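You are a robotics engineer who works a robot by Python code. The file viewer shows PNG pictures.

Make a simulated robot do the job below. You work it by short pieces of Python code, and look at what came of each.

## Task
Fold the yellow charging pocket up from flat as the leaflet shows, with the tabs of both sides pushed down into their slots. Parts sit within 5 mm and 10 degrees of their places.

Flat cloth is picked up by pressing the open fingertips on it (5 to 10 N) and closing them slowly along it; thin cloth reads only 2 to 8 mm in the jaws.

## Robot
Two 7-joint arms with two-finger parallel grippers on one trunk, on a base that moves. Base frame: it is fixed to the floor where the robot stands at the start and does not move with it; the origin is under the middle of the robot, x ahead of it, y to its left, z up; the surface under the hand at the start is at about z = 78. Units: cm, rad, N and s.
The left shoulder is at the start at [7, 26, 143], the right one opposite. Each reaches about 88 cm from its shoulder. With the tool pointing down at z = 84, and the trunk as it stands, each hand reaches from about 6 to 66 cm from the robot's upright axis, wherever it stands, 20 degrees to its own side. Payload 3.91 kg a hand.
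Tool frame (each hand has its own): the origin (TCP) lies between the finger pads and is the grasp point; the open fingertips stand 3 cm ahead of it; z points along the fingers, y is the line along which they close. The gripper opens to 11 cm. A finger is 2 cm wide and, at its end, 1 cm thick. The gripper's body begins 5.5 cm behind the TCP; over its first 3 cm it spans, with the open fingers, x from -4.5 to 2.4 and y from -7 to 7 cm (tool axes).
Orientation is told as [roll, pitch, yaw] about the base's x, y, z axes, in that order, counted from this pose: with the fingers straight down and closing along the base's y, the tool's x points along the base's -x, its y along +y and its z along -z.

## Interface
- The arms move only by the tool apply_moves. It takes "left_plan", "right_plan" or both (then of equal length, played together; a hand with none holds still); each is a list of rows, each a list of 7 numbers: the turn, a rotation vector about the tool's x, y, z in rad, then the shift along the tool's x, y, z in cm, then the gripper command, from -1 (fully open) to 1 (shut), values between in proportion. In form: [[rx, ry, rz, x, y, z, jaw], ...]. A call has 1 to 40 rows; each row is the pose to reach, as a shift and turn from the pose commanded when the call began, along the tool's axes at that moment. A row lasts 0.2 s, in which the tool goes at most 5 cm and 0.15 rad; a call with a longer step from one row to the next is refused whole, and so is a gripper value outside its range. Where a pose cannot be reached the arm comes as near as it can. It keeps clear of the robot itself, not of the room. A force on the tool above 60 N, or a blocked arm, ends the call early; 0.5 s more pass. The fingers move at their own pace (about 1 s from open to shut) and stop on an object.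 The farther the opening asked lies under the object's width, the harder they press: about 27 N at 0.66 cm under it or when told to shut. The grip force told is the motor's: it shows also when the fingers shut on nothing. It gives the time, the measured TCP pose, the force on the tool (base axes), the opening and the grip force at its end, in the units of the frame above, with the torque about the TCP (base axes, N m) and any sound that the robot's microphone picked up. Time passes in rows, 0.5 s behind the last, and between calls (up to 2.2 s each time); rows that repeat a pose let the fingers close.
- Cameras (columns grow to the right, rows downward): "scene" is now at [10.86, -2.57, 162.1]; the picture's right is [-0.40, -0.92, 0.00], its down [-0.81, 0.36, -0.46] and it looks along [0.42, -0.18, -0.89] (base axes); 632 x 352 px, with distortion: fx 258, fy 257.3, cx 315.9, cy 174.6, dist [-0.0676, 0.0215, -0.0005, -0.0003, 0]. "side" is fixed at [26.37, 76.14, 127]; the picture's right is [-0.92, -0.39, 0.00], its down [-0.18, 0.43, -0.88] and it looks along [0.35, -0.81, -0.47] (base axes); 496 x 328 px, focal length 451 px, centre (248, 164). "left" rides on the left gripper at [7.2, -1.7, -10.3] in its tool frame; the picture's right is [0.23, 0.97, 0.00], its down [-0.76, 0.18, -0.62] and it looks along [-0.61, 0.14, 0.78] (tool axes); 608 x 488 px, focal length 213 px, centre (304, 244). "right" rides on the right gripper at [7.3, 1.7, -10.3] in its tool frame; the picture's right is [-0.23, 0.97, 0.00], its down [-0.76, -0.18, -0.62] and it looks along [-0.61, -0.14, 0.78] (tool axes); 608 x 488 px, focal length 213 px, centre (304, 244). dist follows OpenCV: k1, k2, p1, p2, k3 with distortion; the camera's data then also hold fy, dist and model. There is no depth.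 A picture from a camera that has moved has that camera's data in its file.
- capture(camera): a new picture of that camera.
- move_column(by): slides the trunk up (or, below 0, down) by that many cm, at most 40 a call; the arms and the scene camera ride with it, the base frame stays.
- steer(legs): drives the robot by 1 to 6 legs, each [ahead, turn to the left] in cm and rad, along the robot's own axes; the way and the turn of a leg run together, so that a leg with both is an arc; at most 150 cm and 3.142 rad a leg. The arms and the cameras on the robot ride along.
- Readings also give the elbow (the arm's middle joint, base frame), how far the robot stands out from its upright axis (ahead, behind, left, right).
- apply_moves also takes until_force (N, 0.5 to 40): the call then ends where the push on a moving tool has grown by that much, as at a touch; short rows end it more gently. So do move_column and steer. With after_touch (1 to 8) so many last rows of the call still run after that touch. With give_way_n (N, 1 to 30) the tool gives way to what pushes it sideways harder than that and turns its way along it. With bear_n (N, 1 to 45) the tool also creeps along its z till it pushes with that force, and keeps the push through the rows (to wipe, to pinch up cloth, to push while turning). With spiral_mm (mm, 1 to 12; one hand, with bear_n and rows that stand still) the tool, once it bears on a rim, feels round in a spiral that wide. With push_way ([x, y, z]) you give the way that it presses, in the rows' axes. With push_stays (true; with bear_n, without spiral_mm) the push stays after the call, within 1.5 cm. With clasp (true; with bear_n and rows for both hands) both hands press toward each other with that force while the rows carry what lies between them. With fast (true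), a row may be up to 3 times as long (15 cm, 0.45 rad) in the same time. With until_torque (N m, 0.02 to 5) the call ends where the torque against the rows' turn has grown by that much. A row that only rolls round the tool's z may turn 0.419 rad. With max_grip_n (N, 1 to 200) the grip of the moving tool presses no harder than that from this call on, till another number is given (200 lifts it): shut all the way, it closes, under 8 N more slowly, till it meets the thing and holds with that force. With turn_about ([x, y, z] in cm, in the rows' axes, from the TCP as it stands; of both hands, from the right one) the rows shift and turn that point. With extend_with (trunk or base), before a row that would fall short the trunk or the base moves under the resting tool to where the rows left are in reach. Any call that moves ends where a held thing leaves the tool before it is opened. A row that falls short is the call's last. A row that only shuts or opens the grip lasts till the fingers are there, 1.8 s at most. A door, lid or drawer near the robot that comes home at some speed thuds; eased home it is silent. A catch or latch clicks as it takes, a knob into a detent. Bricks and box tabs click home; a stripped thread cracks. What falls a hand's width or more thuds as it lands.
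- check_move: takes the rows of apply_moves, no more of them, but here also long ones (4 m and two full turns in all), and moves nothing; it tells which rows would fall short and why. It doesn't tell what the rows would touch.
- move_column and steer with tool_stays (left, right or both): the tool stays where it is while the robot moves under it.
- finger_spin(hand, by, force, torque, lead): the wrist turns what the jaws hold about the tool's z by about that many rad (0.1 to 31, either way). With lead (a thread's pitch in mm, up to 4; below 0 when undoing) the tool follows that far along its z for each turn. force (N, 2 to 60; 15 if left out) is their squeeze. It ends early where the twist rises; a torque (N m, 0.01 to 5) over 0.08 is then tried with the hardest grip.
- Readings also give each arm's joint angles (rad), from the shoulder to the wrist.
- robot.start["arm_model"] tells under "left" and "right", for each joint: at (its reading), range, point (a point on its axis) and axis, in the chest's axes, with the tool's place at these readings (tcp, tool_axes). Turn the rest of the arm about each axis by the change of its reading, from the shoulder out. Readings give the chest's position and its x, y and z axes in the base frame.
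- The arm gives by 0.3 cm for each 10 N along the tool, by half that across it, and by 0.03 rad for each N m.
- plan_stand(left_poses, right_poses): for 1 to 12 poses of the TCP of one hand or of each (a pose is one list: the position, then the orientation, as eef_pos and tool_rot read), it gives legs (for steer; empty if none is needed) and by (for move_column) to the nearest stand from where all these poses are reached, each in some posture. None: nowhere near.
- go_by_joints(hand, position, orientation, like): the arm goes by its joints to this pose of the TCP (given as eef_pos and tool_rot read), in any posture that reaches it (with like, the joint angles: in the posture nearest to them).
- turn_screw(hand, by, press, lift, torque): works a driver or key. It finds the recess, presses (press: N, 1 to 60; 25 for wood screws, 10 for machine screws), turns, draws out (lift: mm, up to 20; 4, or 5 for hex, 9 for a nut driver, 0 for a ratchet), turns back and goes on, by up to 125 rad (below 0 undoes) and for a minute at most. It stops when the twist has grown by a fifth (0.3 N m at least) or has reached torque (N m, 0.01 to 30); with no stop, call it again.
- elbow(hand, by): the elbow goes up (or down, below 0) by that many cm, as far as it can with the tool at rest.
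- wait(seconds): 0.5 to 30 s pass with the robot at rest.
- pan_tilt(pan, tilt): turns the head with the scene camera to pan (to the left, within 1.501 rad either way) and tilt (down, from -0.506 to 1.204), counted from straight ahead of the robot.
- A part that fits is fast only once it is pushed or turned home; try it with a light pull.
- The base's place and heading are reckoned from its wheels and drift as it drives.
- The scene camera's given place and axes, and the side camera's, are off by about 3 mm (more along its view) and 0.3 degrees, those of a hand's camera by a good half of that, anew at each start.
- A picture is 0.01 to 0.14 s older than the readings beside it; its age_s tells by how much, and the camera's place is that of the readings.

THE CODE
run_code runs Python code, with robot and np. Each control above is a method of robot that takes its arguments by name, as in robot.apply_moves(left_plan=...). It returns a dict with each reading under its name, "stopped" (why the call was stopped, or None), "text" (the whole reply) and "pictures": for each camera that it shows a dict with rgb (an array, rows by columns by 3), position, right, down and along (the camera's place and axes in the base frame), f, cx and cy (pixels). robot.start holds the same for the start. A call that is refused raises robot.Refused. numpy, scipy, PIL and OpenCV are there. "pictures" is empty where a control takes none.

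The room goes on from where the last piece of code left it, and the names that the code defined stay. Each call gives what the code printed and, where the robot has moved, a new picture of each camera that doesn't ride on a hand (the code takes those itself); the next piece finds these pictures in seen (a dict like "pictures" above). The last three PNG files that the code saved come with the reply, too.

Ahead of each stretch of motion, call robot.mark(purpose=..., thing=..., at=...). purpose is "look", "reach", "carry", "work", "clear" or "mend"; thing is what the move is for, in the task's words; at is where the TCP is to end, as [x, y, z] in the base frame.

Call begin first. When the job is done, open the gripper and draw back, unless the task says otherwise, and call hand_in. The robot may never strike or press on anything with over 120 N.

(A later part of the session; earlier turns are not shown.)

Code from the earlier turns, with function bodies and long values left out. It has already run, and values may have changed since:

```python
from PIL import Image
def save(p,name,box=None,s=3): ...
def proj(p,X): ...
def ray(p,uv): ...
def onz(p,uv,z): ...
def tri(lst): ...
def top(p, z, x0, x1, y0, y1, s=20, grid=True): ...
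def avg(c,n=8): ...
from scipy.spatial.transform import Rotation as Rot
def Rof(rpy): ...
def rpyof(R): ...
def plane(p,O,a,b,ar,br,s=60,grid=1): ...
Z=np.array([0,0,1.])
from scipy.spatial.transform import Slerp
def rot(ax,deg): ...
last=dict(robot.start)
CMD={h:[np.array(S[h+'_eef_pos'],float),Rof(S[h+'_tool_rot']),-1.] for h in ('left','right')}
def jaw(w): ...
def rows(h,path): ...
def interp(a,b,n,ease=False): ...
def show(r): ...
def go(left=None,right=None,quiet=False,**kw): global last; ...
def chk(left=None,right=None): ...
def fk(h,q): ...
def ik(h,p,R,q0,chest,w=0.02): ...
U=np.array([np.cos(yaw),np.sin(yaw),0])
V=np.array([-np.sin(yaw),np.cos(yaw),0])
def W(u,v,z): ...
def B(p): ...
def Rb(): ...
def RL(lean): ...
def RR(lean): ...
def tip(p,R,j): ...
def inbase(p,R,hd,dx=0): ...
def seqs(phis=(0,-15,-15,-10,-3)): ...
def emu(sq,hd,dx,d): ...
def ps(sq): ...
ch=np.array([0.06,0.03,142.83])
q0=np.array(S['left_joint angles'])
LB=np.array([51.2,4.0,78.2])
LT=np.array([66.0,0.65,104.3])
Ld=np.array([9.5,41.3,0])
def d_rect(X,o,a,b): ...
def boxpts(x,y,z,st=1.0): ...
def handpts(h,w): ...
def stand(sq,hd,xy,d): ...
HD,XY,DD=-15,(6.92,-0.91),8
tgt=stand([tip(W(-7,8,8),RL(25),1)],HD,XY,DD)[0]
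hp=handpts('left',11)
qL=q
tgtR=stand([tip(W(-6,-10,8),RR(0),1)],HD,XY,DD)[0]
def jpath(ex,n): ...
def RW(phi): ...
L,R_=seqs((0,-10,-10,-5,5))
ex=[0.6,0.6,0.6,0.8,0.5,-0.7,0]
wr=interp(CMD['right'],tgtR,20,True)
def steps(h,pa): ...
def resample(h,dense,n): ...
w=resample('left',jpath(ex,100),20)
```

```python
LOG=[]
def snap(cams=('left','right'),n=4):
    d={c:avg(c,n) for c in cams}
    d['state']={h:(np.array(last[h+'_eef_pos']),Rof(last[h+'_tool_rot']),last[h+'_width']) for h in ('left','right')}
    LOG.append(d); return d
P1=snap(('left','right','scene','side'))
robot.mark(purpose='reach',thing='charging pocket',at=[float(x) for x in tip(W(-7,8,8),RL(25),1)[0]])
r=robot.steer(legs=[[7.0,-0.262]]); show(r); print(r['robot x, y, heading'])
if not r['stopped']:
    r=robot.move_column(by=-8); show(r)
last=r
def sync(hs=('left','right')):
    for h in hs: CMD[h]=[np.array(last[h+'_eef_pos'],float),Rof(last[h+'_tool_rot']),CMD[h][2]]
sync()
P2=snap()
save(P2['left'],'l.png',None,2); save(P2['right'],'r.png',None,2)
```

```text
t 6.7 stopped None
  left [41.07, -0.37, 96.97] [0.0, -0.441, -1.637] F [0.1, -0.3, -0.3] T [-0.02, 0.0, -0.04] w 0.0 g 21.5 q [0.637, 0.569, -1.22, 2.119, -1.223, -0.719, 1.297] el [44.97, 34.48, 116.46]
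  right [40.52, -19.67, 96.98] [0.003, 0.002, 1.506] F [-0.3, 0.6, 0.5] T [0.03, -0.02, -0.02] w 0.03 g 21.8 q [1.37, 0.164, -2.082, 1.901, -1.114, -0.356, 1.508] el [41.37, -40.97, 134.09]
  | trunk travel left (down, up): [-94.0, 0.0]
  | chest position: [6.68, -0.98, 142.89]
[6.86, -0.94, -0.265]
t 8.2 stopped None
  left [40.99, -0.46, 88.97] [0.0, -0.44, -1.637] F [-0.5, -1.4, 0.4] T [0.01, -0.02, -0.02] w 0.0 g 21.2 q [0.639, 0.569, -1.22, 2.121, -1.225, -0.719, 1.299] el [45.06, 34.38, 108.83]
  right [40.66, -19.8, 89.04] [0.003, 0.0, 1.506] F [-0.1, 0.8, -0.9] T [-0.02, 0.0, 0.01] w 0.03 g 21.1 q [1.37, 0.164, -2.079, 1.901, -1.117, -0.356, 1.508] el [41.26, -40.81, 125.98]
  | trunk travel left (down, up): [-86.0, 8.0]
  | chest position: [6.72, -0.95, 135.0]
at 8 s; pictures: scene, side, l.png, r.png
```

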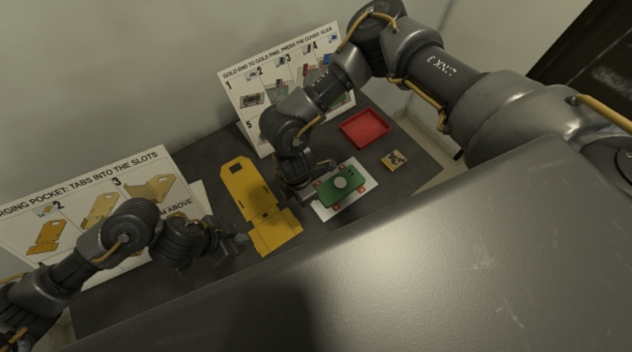

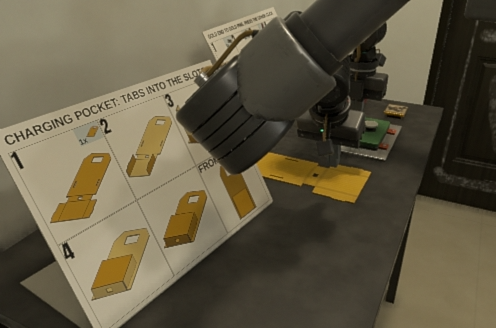

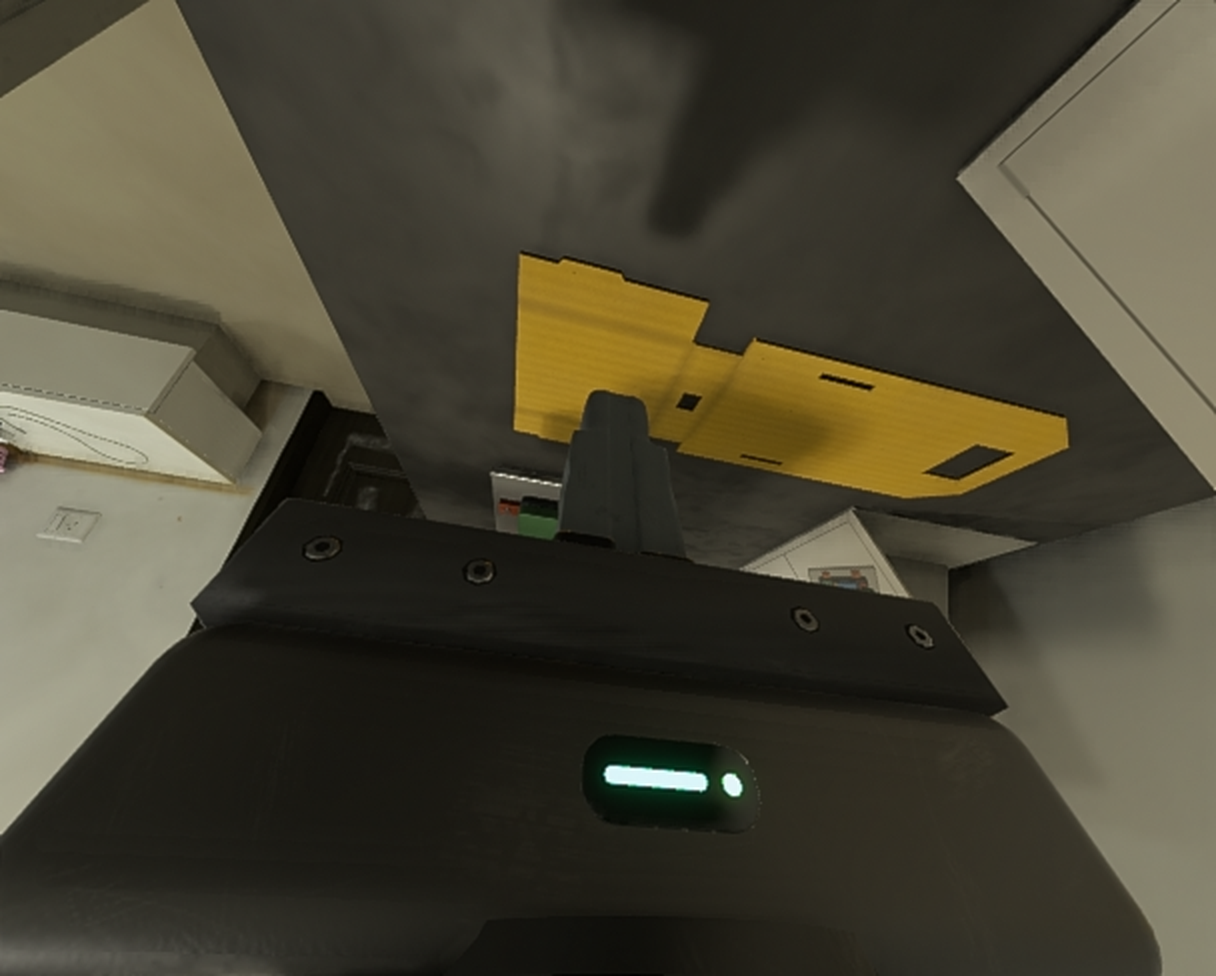

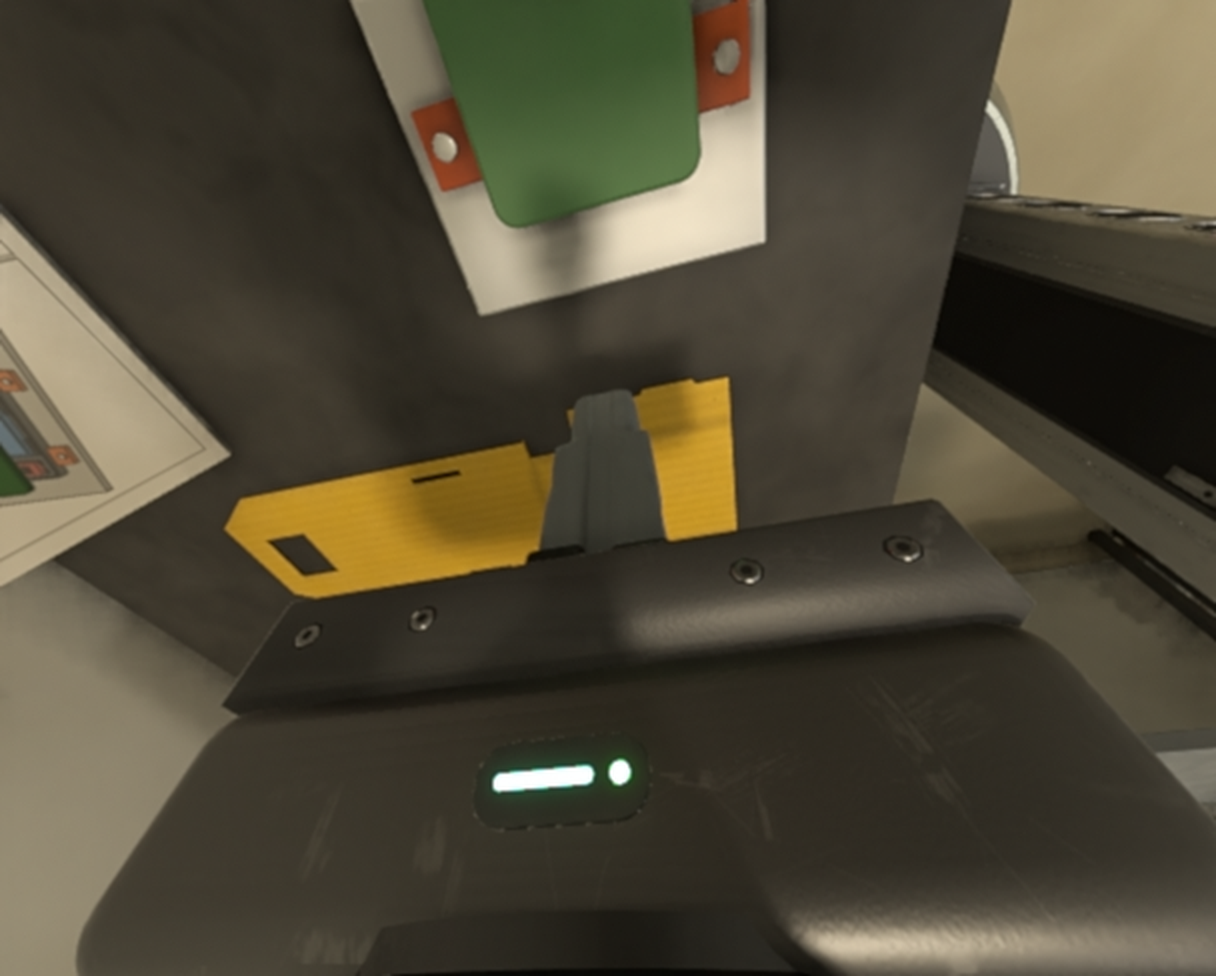

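```python
ims=[plane(p,W(0,0,0.2),-V,-U,(-9,9),(-23.5,13.5),26) for p in (P1['left'],P1['right'],P2['left'],P2['right'])]
Image.fromarray(np.hstack(ims)).save('t.png')
def zoom(p,box,s,g=1.0):
    im=Image.fromarray(p['rgb']).crop(box); im=np.array(im.resize((im.width*s,im.height*s),Image.BICUBIC))
    return np.clip(255*(im/255.)**(1/g),0,255).astype(np.uint8)
Image.fromarray(zoom(P2['left'],(245,110,445,240),8,1.5)).save('l.png')
Image.fromarray(np.hstack([P1['left']['rgb'],P1['right']['rgb']])).save('r.png')
```

```text
at 8 s; pictures: t.png, l.png, r.png
```

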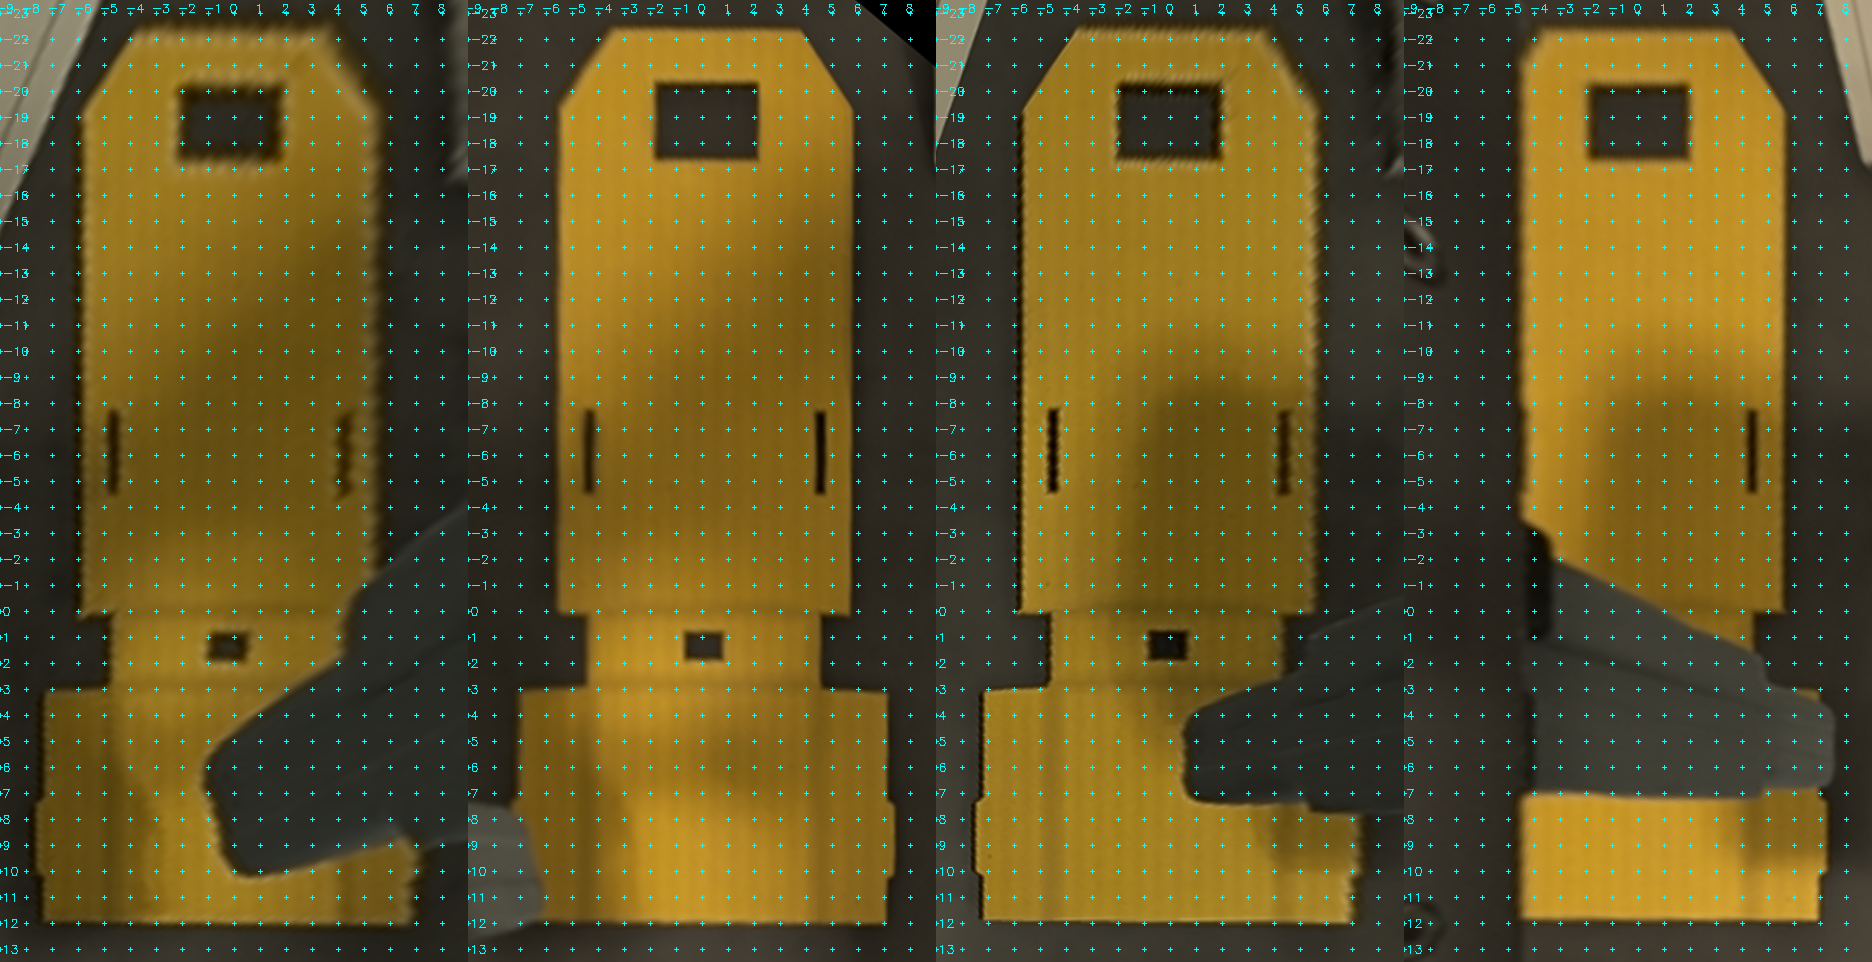

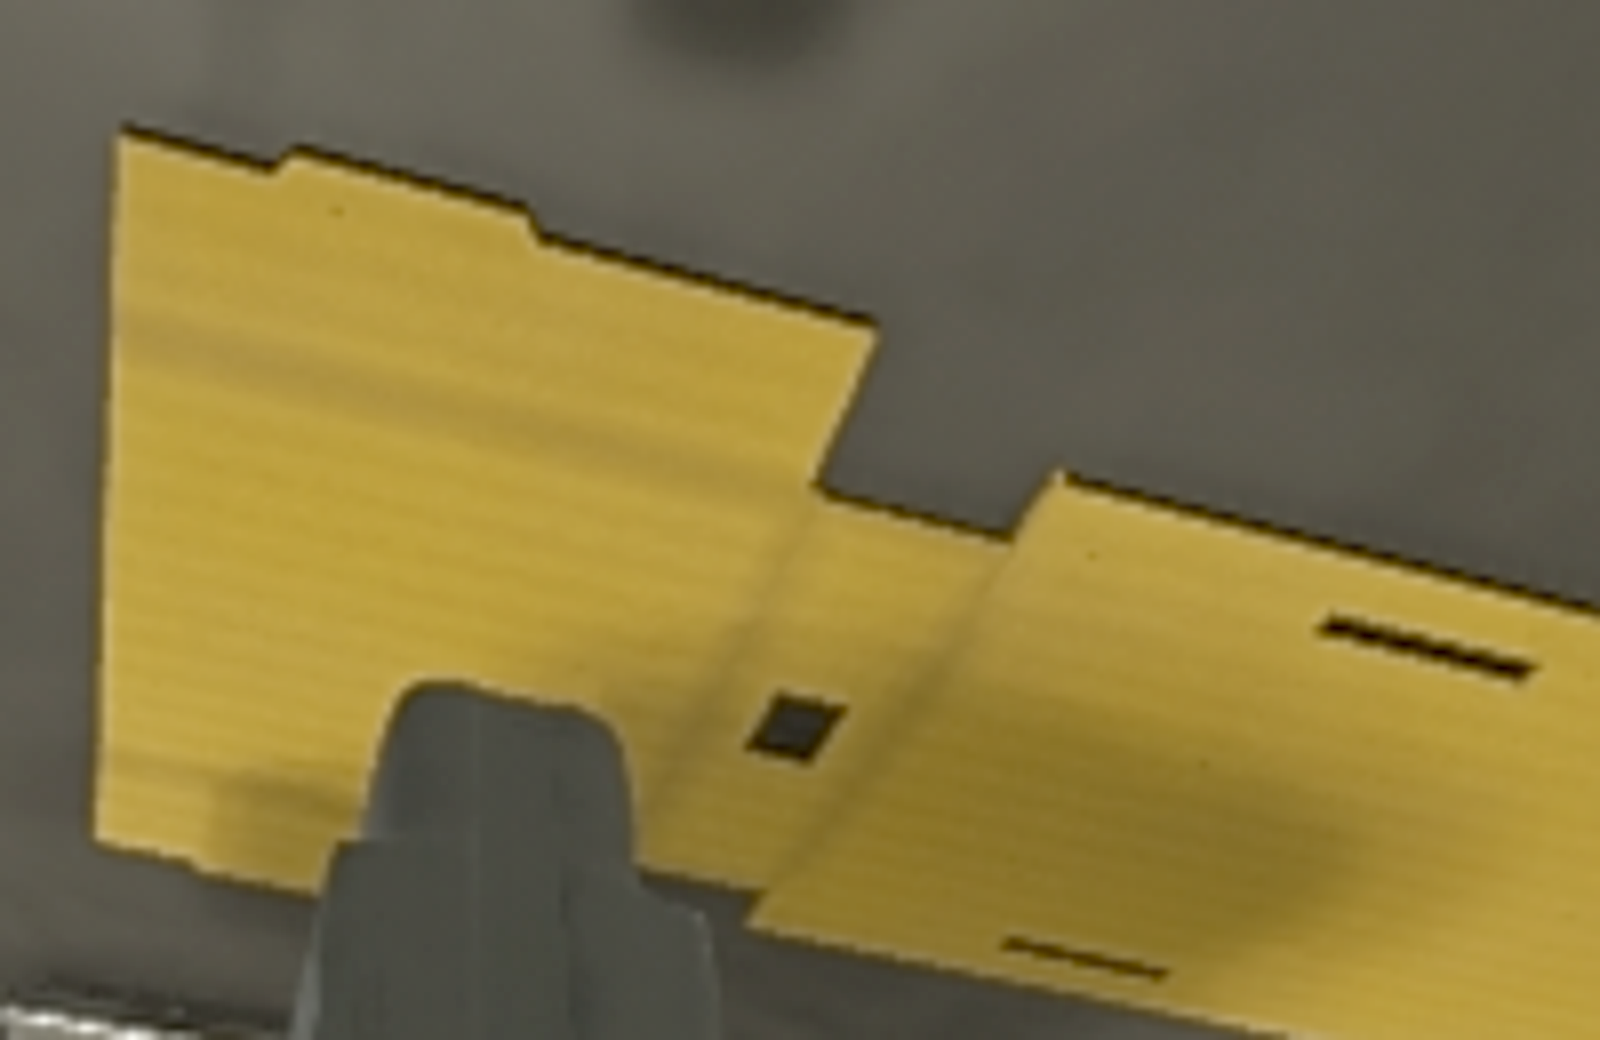

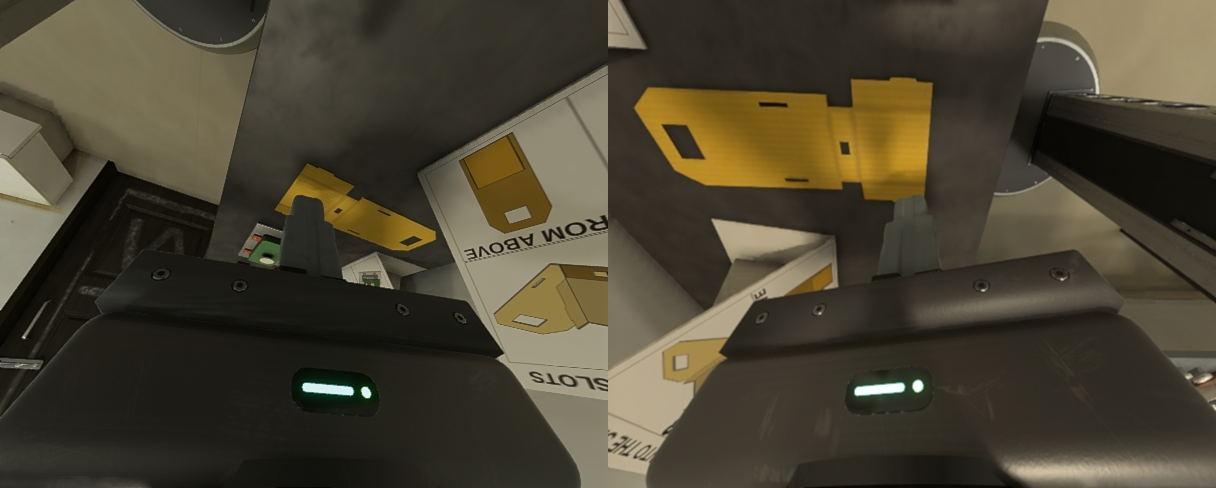

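```python
def edge(p,R,j,x):  # pose that puts the fingertip edge (tool x, z=3) at p
    return [p-3*R[:,2]-x*R[:,0],R,j]
HL=edge(W(-5.6,0.0,0.8),RL(33),1,1)
HR=edge(W(-5.2,-7.6,0.6),RR(-1),1,-1)
pl=interp(CMD['left'],HL,7,True); pr=interp(CMD['right'],HR,7,True)
chk(pl+[edge(W(-5.6,0.0,0.2),RL(33),1,1)]*3,pr+[edge(W(-5.2,-7.0,0.0),RR(-1),1,-1),edge(W(-5.2,-6.4,1.7),RR(-1),1,-1),edge(W(-5.2,-3.4,1.8),RR(22),1,-1)])
robot.mark(purpose='reach',thing='front panel of the charging pocket',at=[float(x) for x in HL[0]-0.6*Z])
r=go(pl,pr)
r=go(left=[CMD['left']]*6,bear_n=12,push_way=[float(x) for x in CMD['left'][1].T@(-Z)],push_stays=True)
def meas(h,x=0,y=0):
    R=Rof(last[h+'_tool_rot']); return np.round(B(np.array(last[h+'_eef_pos'])+3*R[:,2]+x*R[:,0]+y*R[:,1]),2)
print(meas('left',1),meas('right',-1))
P3=snap()
Image.fromarray(np.hstack([zoom(P3['left'],(150,80,500,300),3,1.3),zoom(P3['right'],(150,80,450,300),3,1.3)])).save('h.png')
```

```text
every row is in reach
t 10.1 stopped None
  left [42.23, -8.93, 81.79] [-0.001, -0.578, -1.635] F [0.1, 0.5, 0.0] T [0.01, -0.01, -0.03] w 0.0 g 21.4 q [0.49, 0.415, -1.199, 1.745, -0.808, -0.656, 0.768] el [40.88, 30.04, 103.98]
  right [41.85, -18.35, 81.55] [0.002, 0.018, 1.505] F [0.3, -0.5, -0.3] T [-0.01, 0.02, -0.01] w 0.03 g 21.4 q [1.222, 0.096, -2.121, 1.634, -1.025, -0.384, 1.335] el [40.17, -37.91, 120.64]
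  | left joints allow a turn about the tool's z of: [4.363, -2.793]
  | right joints allow a turn about the tool's z of: [1.745, -4.538]
  | trunk travel left (down, up): [-86.0, 8.0]
  | chest position: [6.77, -0.92, 135.0]
t 11.5 stopped None
  left [42.12, -9.02, 81.37] [0.003, -0.585, -1.638] F [-0.5, 2.5, 12.8] T [-0.01, 0.06, -0.03] w 0.0 g 20.9 q [0.483, 0.414, -1.201, 1.728, -0.785, -0.646, 0.742] el [40.75, 29.87, 103.68]
  right [41.85, -18.19, 81.42] [0.0, 0.018, 1.505] F [0.3, -0.5, 0.2] T [-0.01, 0.03, 0.0] w 0.03 g 20.9 q [1.22, 0.096, -2.121, 1.634, -1.025, -0.384, 1.335] el [40.25, -37.89, 120.66]
  | left_mean force: [-0.31, 1.86, 9.3]
  | right_mean force: [-0.2, -0.07, 0.19]
  | left joints allow a turn about the tool's z of: [4.363, -2.967]
  | trunk travel left (down, up): [-86.0, 8.0]
  | chest position: [6.66, -0.86, 134.94]
[-5.48 -0.11  0.32] [-5.14 -7.51  0.4 ]
at 12 s; pictures: scene, side, h.png
```

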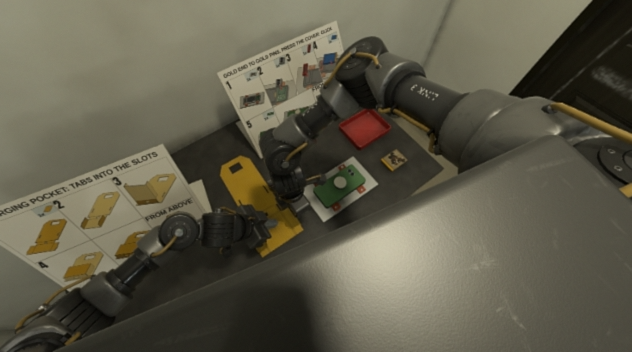

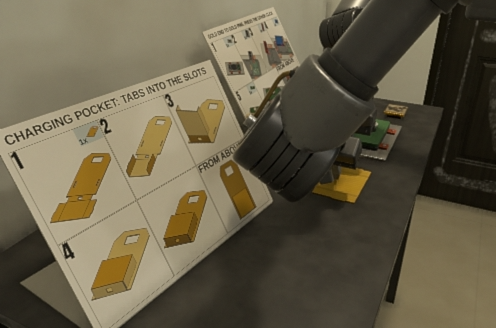

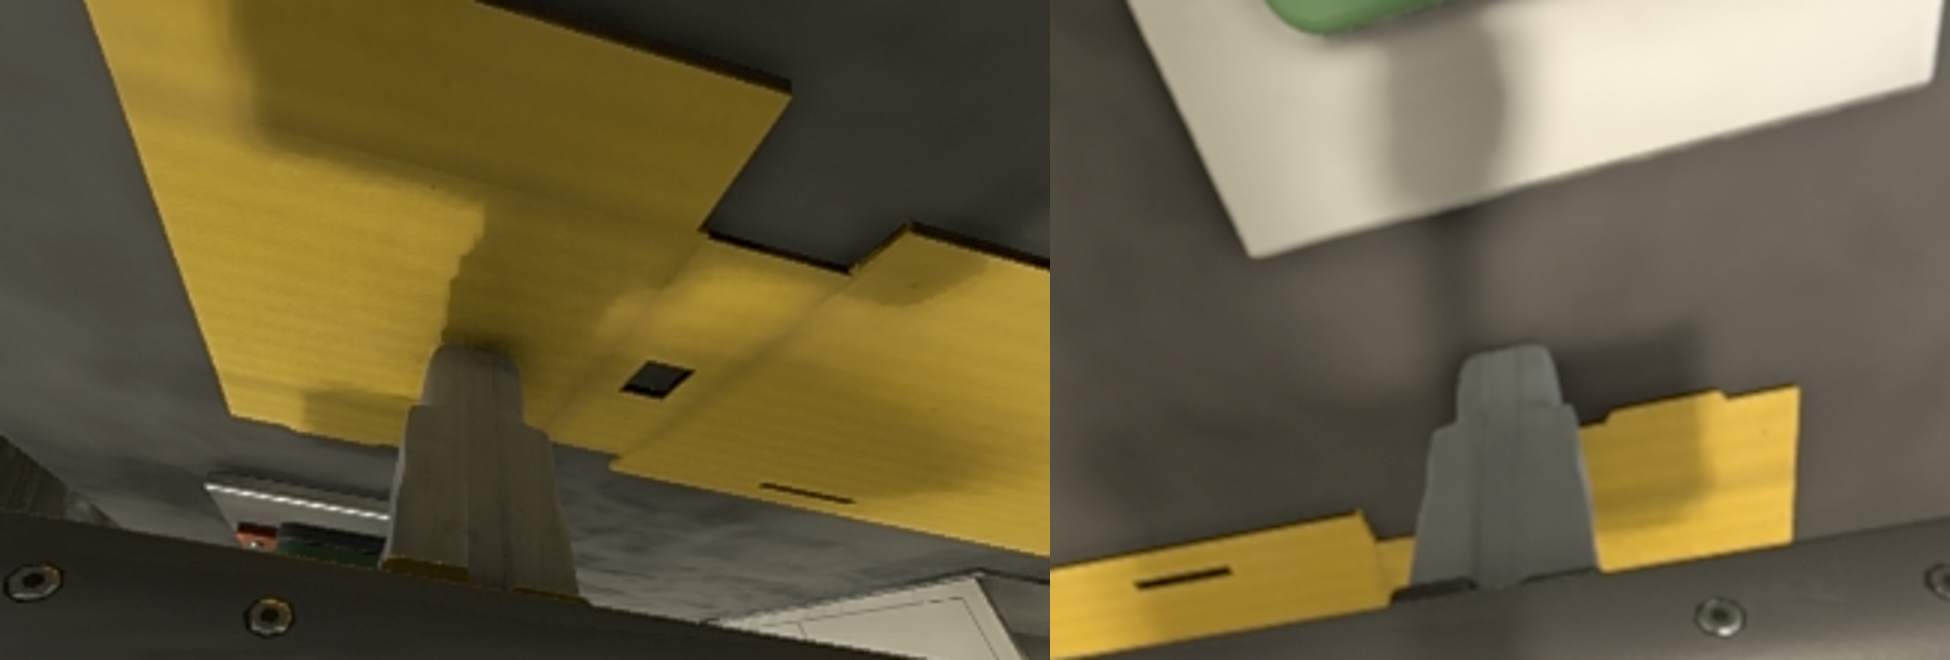

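```python
def rel(h,ds,j=None):
    p,R,j0=CMD[h]; return [[p+d[0]*U+d[1]*V+d[2]*Z,R,j0 if j is None else j] for d in ds]
robot.mark(purpose='reach',thing='right side flap',at=[float(x) for x in edge(W(-5.2,-7.07,0.05),RR(-1),1,-1)[0]])
r=go(right=rel('right',[(0,0,-0.15-0.06*i) for i in range(12)]),until_force=2.0)
print(meas('left',1),meas('right',-1))
```

```text
t 13.8 stopped stopped in row 9 (right hand): the force on the tool changed by as much as was asked; the commanded pose now lies on the row's line, as far along as the tool got
  left [42.12, -9.02, 81.37] [0.003, -0.585, -1.638] F [-1.0, 3.1, 11.8] T [-0.01, 0.01, 0.02] w 0.0 g 20.6 q [0.483, 0.414, -1.201, 1.731, -0.789, -0.648, 0.745] el [40.65, 30.17, 103.57]
  right [41.68, -18.17, 81.04] [0.0, 0.018, 1.505] F [0.5, -0.3, -0.1] T [-0.01, -0.01, 0.0] w 0.03 g 21.4 q [1.22, 0.087, -2.142, 1.621, -1.002, -0.379, 1.332] el [40.86, -37.5, 120.14]
  | right joints allow a turn about the tool's z of: [1.92, -4.538]
  | trunk travel left (down, up): [-85.9, 8.1]
  | chest position: [6.8, -0.84, 134.96]
  | stopped in row 9 (right hand): the force on the tool changed by as much as was asked; the commanded pose now lies on the row's line, as far along as the tool got
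[-5.48 -0.11  0.32] [-5.31 -7.5   0.02]
at 14 s; pictures: scene, side
```

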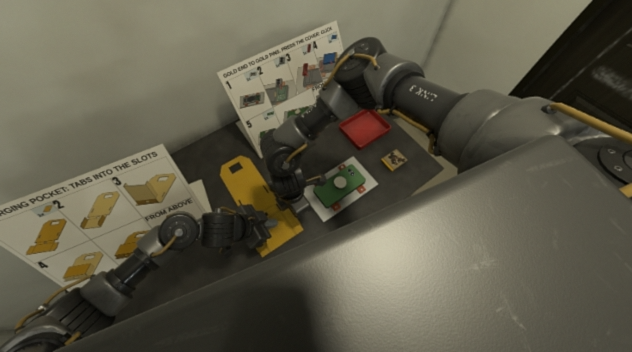

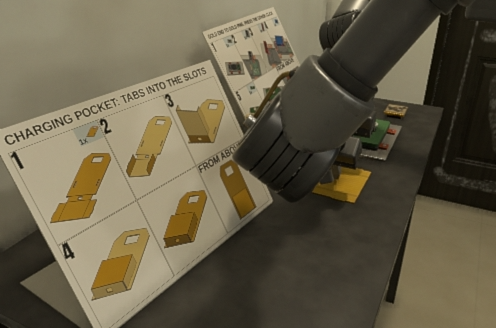

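```python
r=go(right=rel('right',[(0,0.15+0.06*i,0) for i in range(12)]),until_force=2.5)
print(meas('left',1),meas('right',-1))
P4=snap()
Image.fromarray(np.hstack([zoom(P4['left'],(200,150,400,280),5,1.3),zoom(P4['right'],(230,150,410,280),5,1.3)])).save('h.png')
```

```text
t 16.5 stopped None
  left [42.12, -9.03, 81.37] [0.003, -0.585, -1.638] F [-0.5, 2.4, 12.9] T [0.02, 0.04, -0.01] w 0.0 g 20.7 q [0.483, 0.414, -1.201, 1.731, -0.789, -0.648, 0.745] el [40.65, 30.17, 103.57]
  right [41.81, -17.47, 81.04] [0.001, 0.021, 1.506] F [-0.4, -0.3, -0.1] T [-0.05, 0.0, 0.0] w 0.03 g 21.3 q [1.216, 0.07, -2.136, 1.611, -1.012, -0.377, 1.342] el [40.43, -37.0, 119.82]
  | right joints allow a turn about the tool's z of: [1.92, -4.538]
  | trunk travel left (down, up): [-85.9, 8.1]
  | chest position: [6.8, -0.85, 134.96]
[-5.48 -0.12  0.32] [-5.23 -6.81  0.02]
at 16 s; pictures: scene, side, h.png
```

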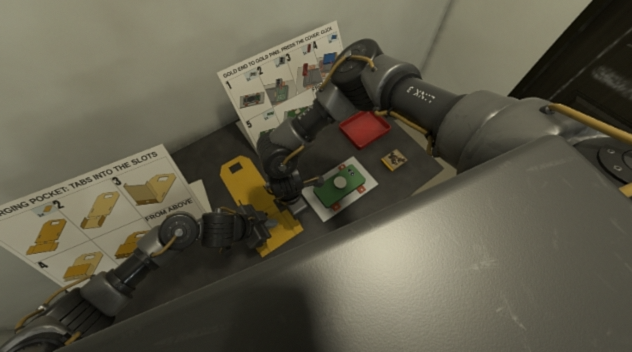

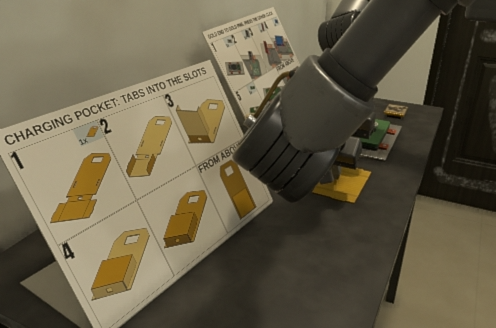

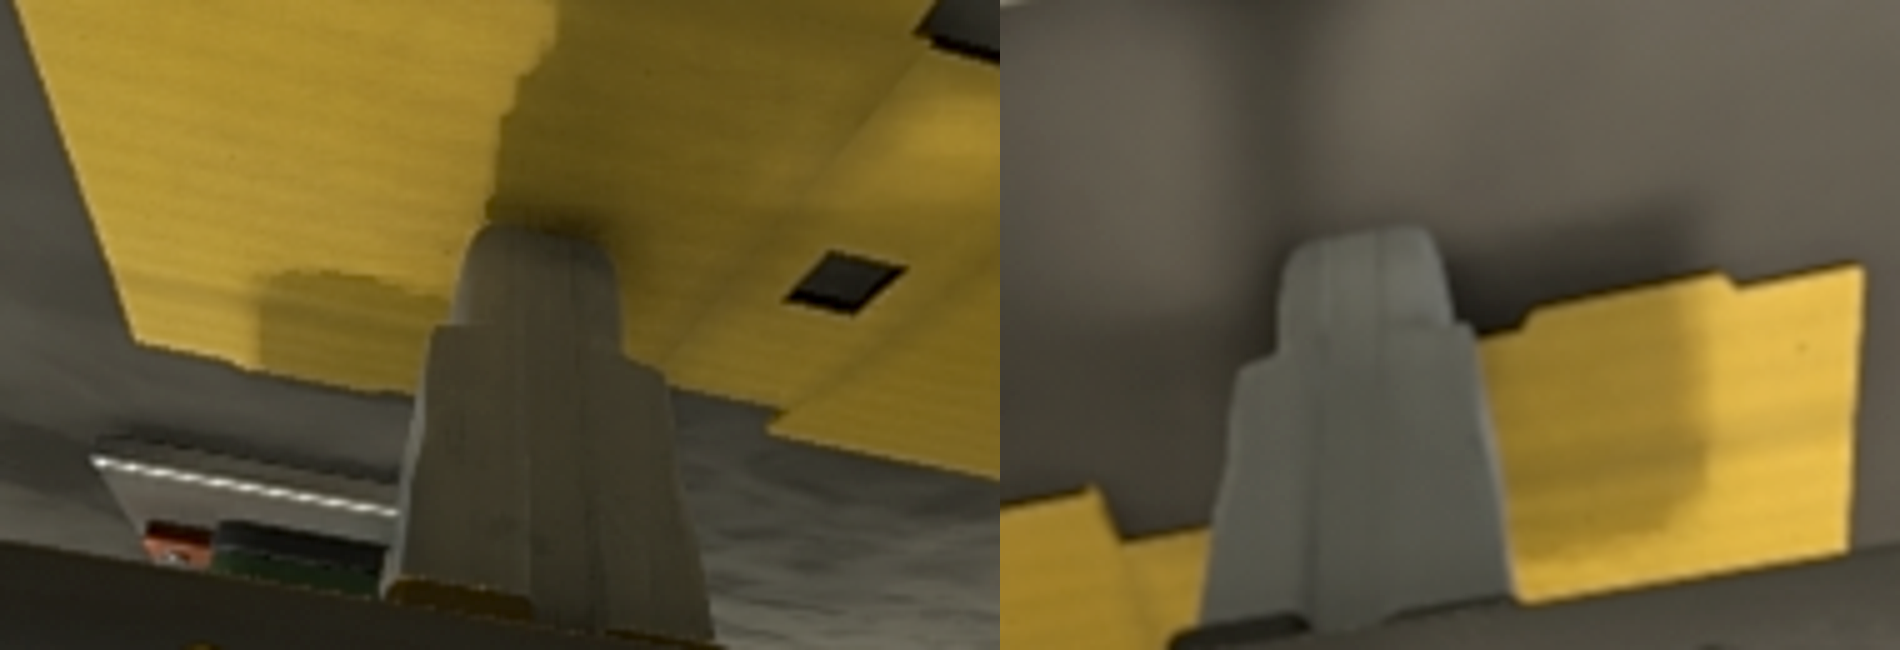

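```python
ims=[plane(p,W(0,0,0.2),-V,-U,(-11,-2),(-2,13),50) for p in (P3['right'],P4['right'],P3['left'],P4['left'])]
Image.fromarray(np.hstack(ims)).save('t.png')
d=np.clip(128+3*(P4['left']['rgb'].astype(int)-P3['left']['rgb']),0,255).astype(np.uint8)
save(d,'d.png',(150,50,550,300),4)
sc=avg('scene');save(sc,'s.png',(230,160,340,270),8)
print(meas('right',1),B(P4['right']['position']))
```

```text
[-5.22 -8.81  0.06] [ -6.92949553 -14.94592224  13.59      ]
at 16 s; pictures: t.png, d.png, s.png
```

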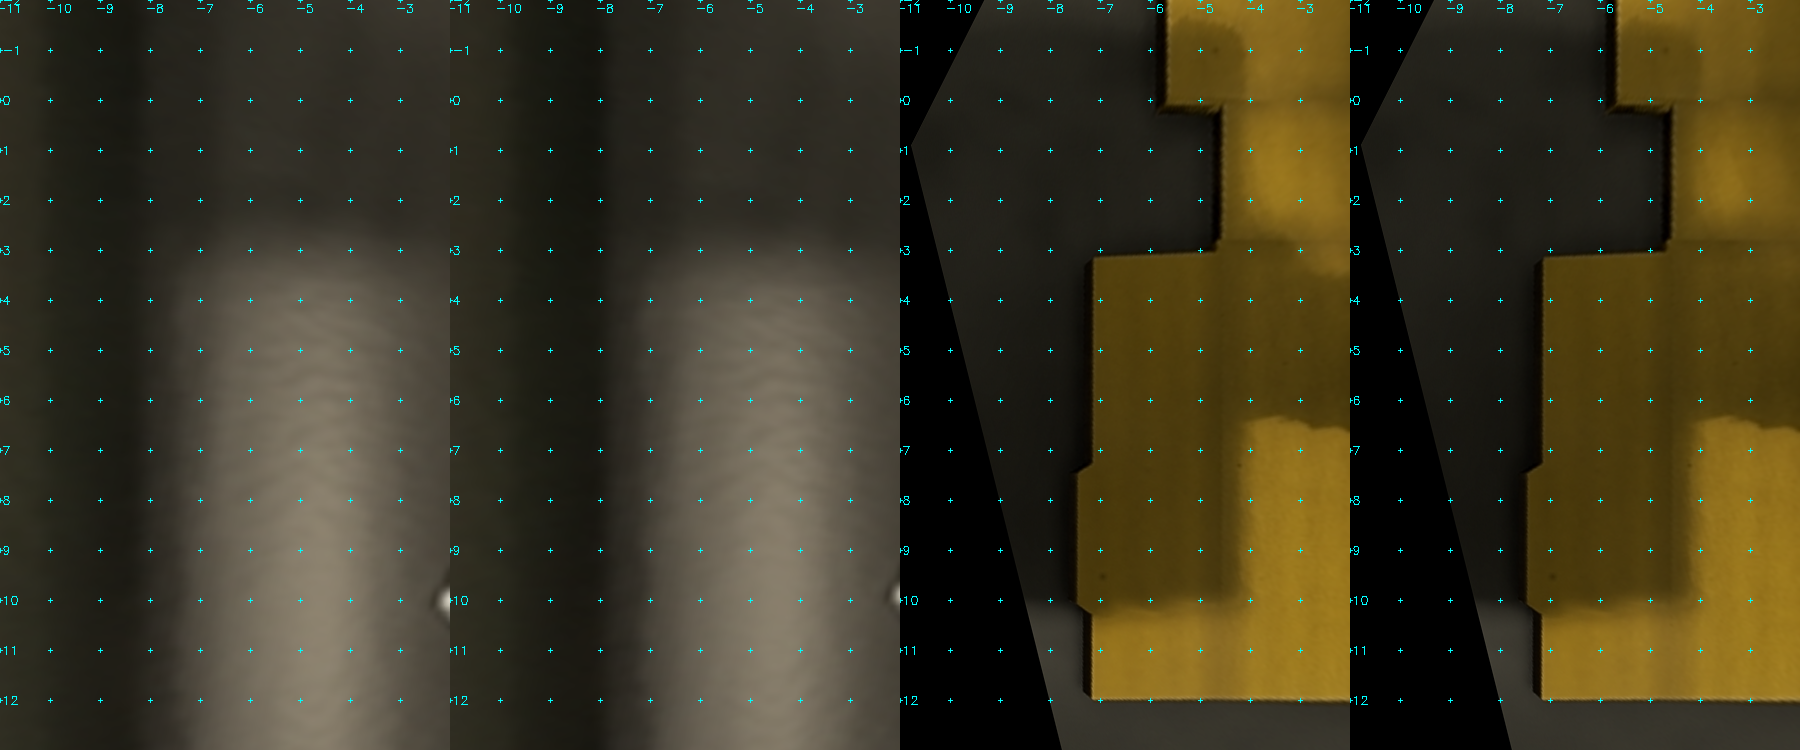

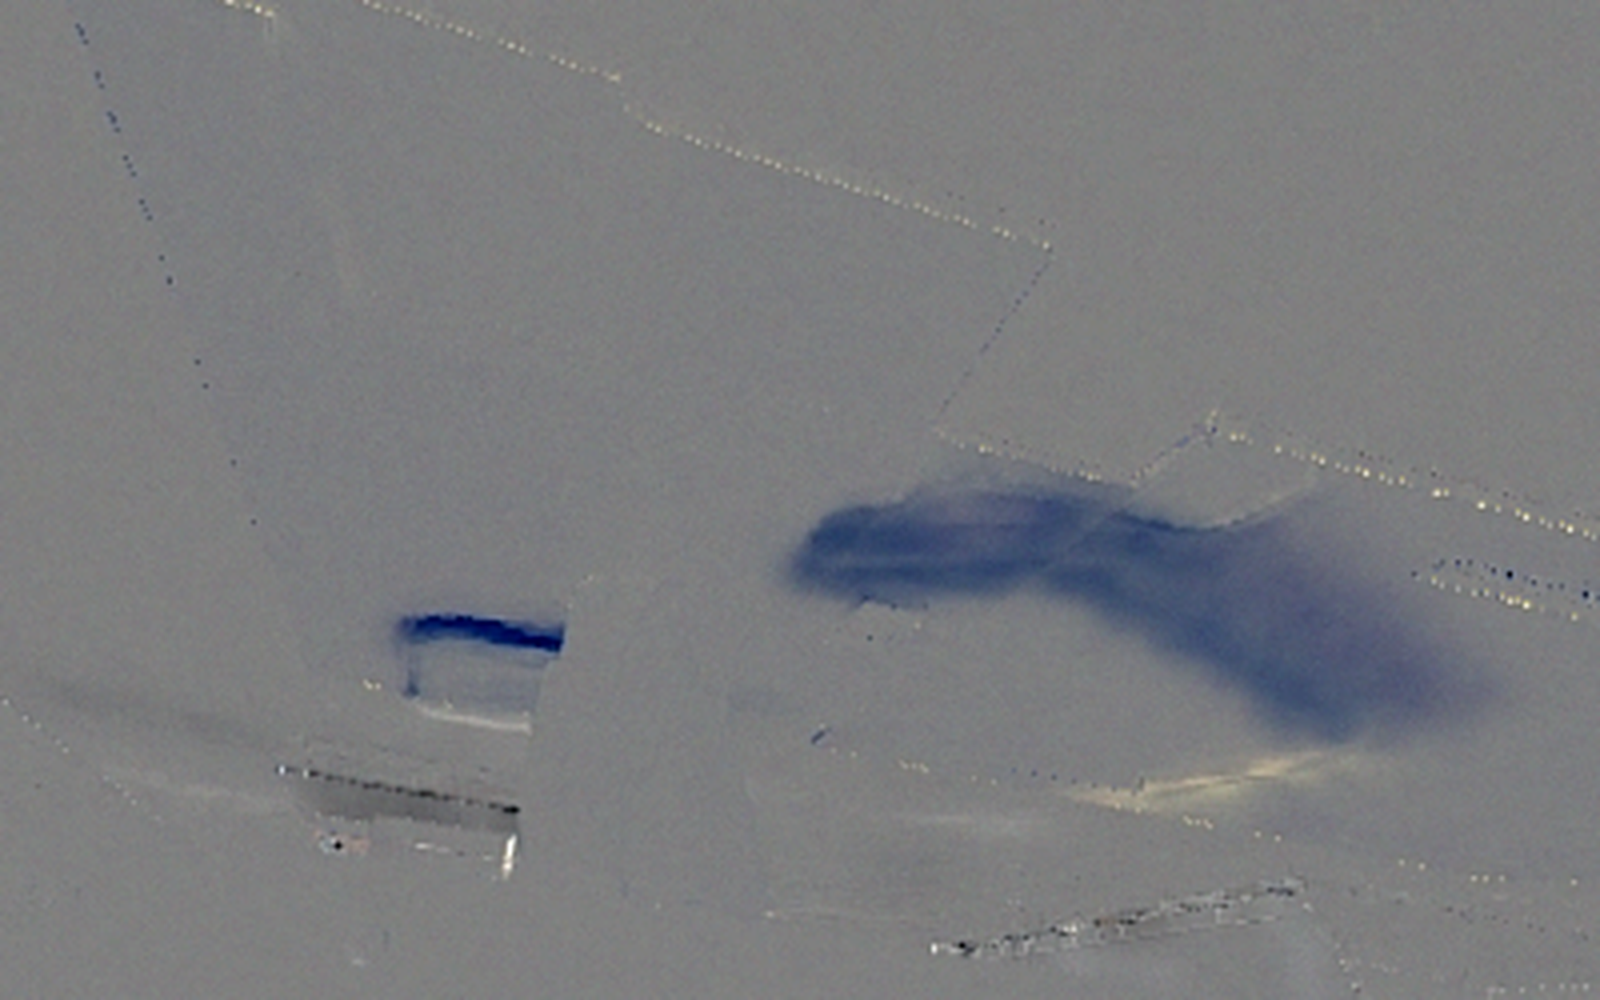

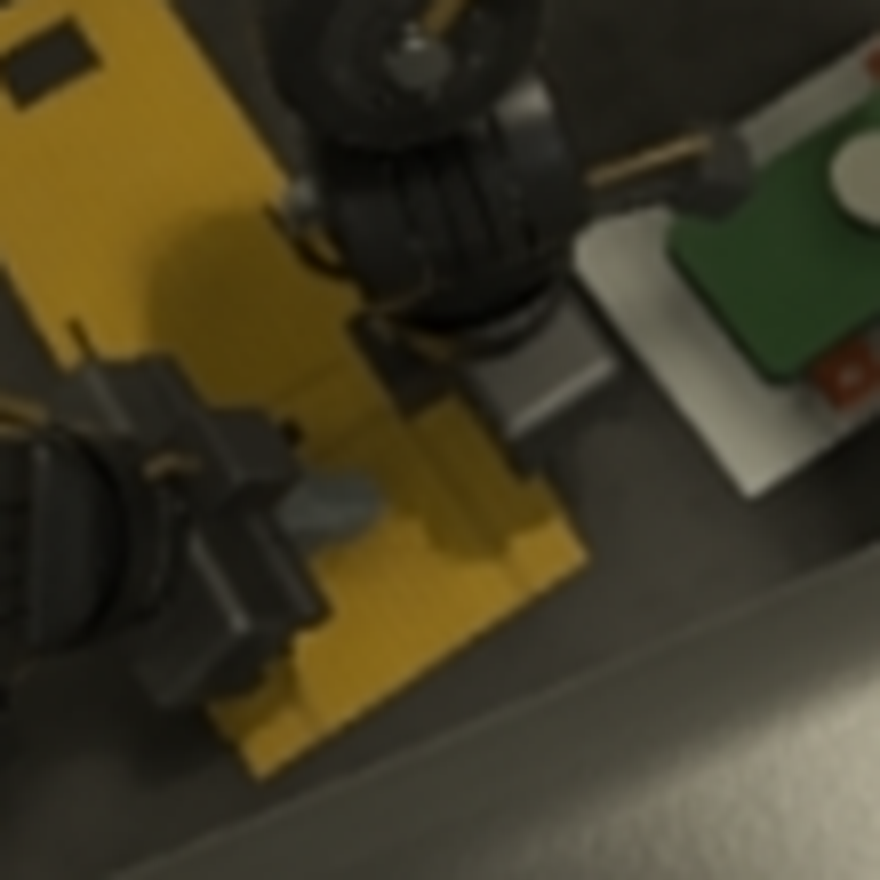

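```python
ims=[plane(p,W(0,0,z),-V,-U,(2,11),(-2,13),60) for p,z in ((P3['right'],0.2),(P4['right'],0.2),(P4['right'],0.06))]
Image.fromarray(np.hstack(ims)).save('t.png')
```

```text
at 16 s; pictures: t.png
```

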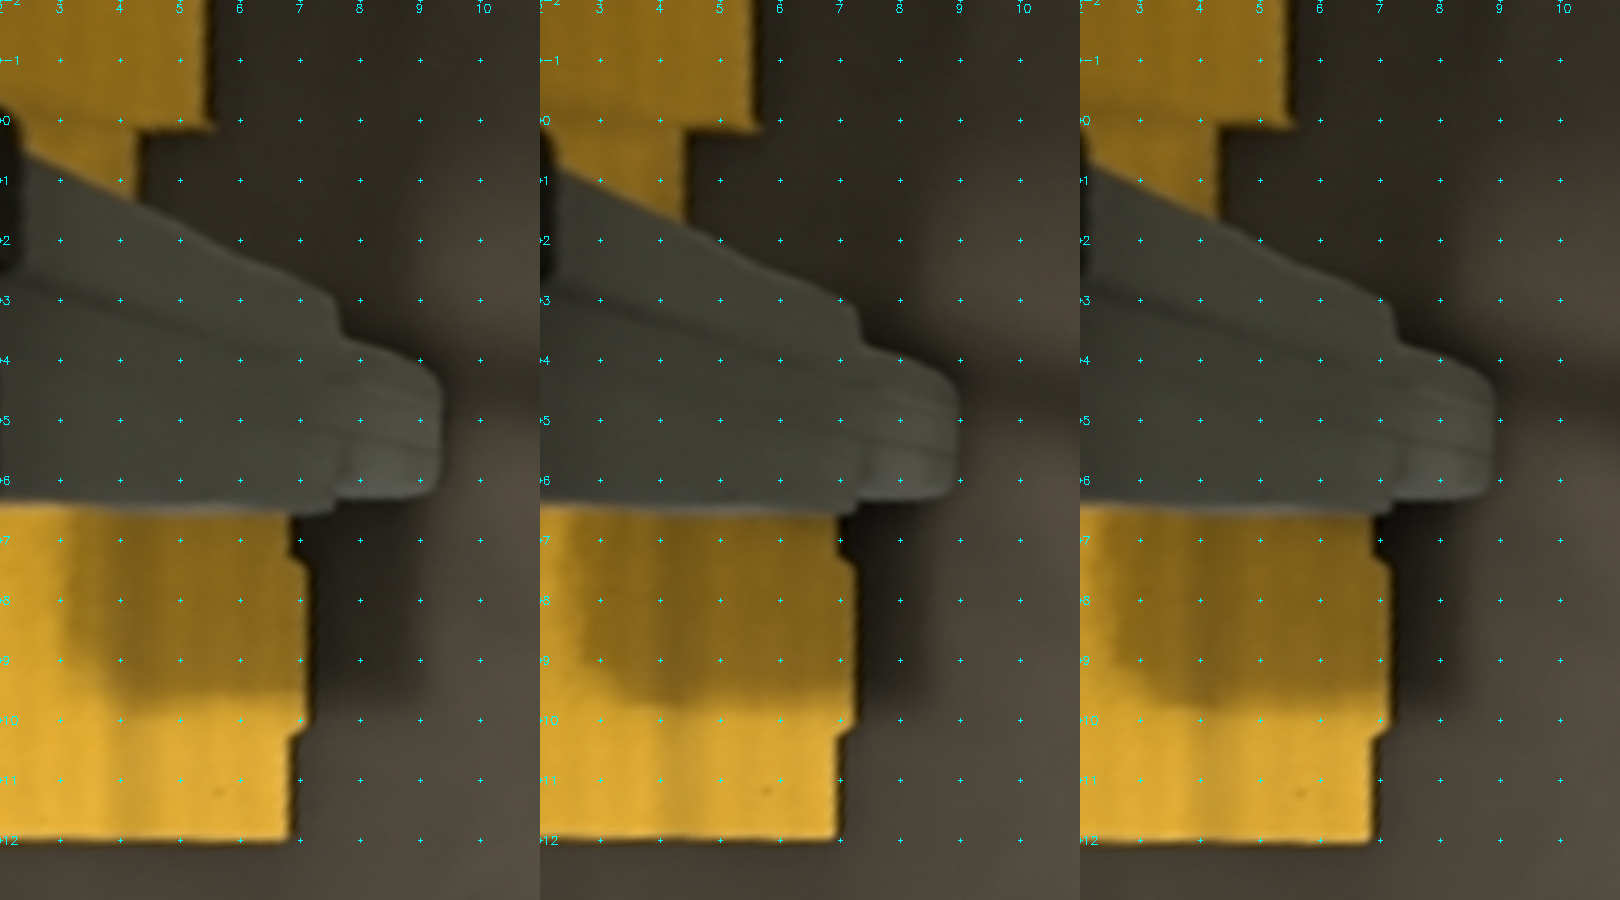

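```python
robot.mark(purpose='work',thing='right side flap',at=[float(x) for x in edge(W(-5.2,-3.5,1.8),RR(20),1,-1)[0]])
ds=[(0,0,0)]*4+[(0,2.6*(1-np.cos(t)),2.6*np.sin(t)) for t in np.radians([2,5,9,13,17,21,25,29])]
r=go(right=rel('right',ds),bear_n=4,push_way=[float(x) for x in CMD['right'][1].T@V])
print(meas('left',1),meas('right',-1))
P5=snap()
Image.fromarray(np.hstack([zoom(P5['left'],(200,150,400,280),5,1.3),zoom(P5['right'],(230,150,410,280),5,1.3)])).save('h.png')
```

```text
t 19.2 stopped None
  left [42.12, -9.02, 81.37] [0.003, -0.585, -1.638] F [-1.1, 2.7, 13.1] T [-0.01, 0.03, 0.01] w 0.0 g 21.0 q [0.483, 0.414, -1.201, 1.731, -0.789, -0.646, 0.745] el [40.65, 30.17, 103.57]
  right [41.81, -16.47, 82.24] [0.0, 0.021, 1.503] F [0.5, -0.7, -0.2] T [0.02, -0.04, 0.02] w 0.03 g 21.1 q [1.232, 0.052, -2.115, 1.637, -1.051, -0.375, 1.389] el [41.01, -36.4, 120.78]
  | right joints allow a turn about the tool's z of: [1.745, -4.538]
  | trunk travel left (down, up): [-85.9, 8.1]
  | chest position: [6.8, -0.83, 134.96]
[-5.48 -0.11  0.32] [-5.29 -5.81  1.22]
at 19 s; pictures: scene, side, h.png
```

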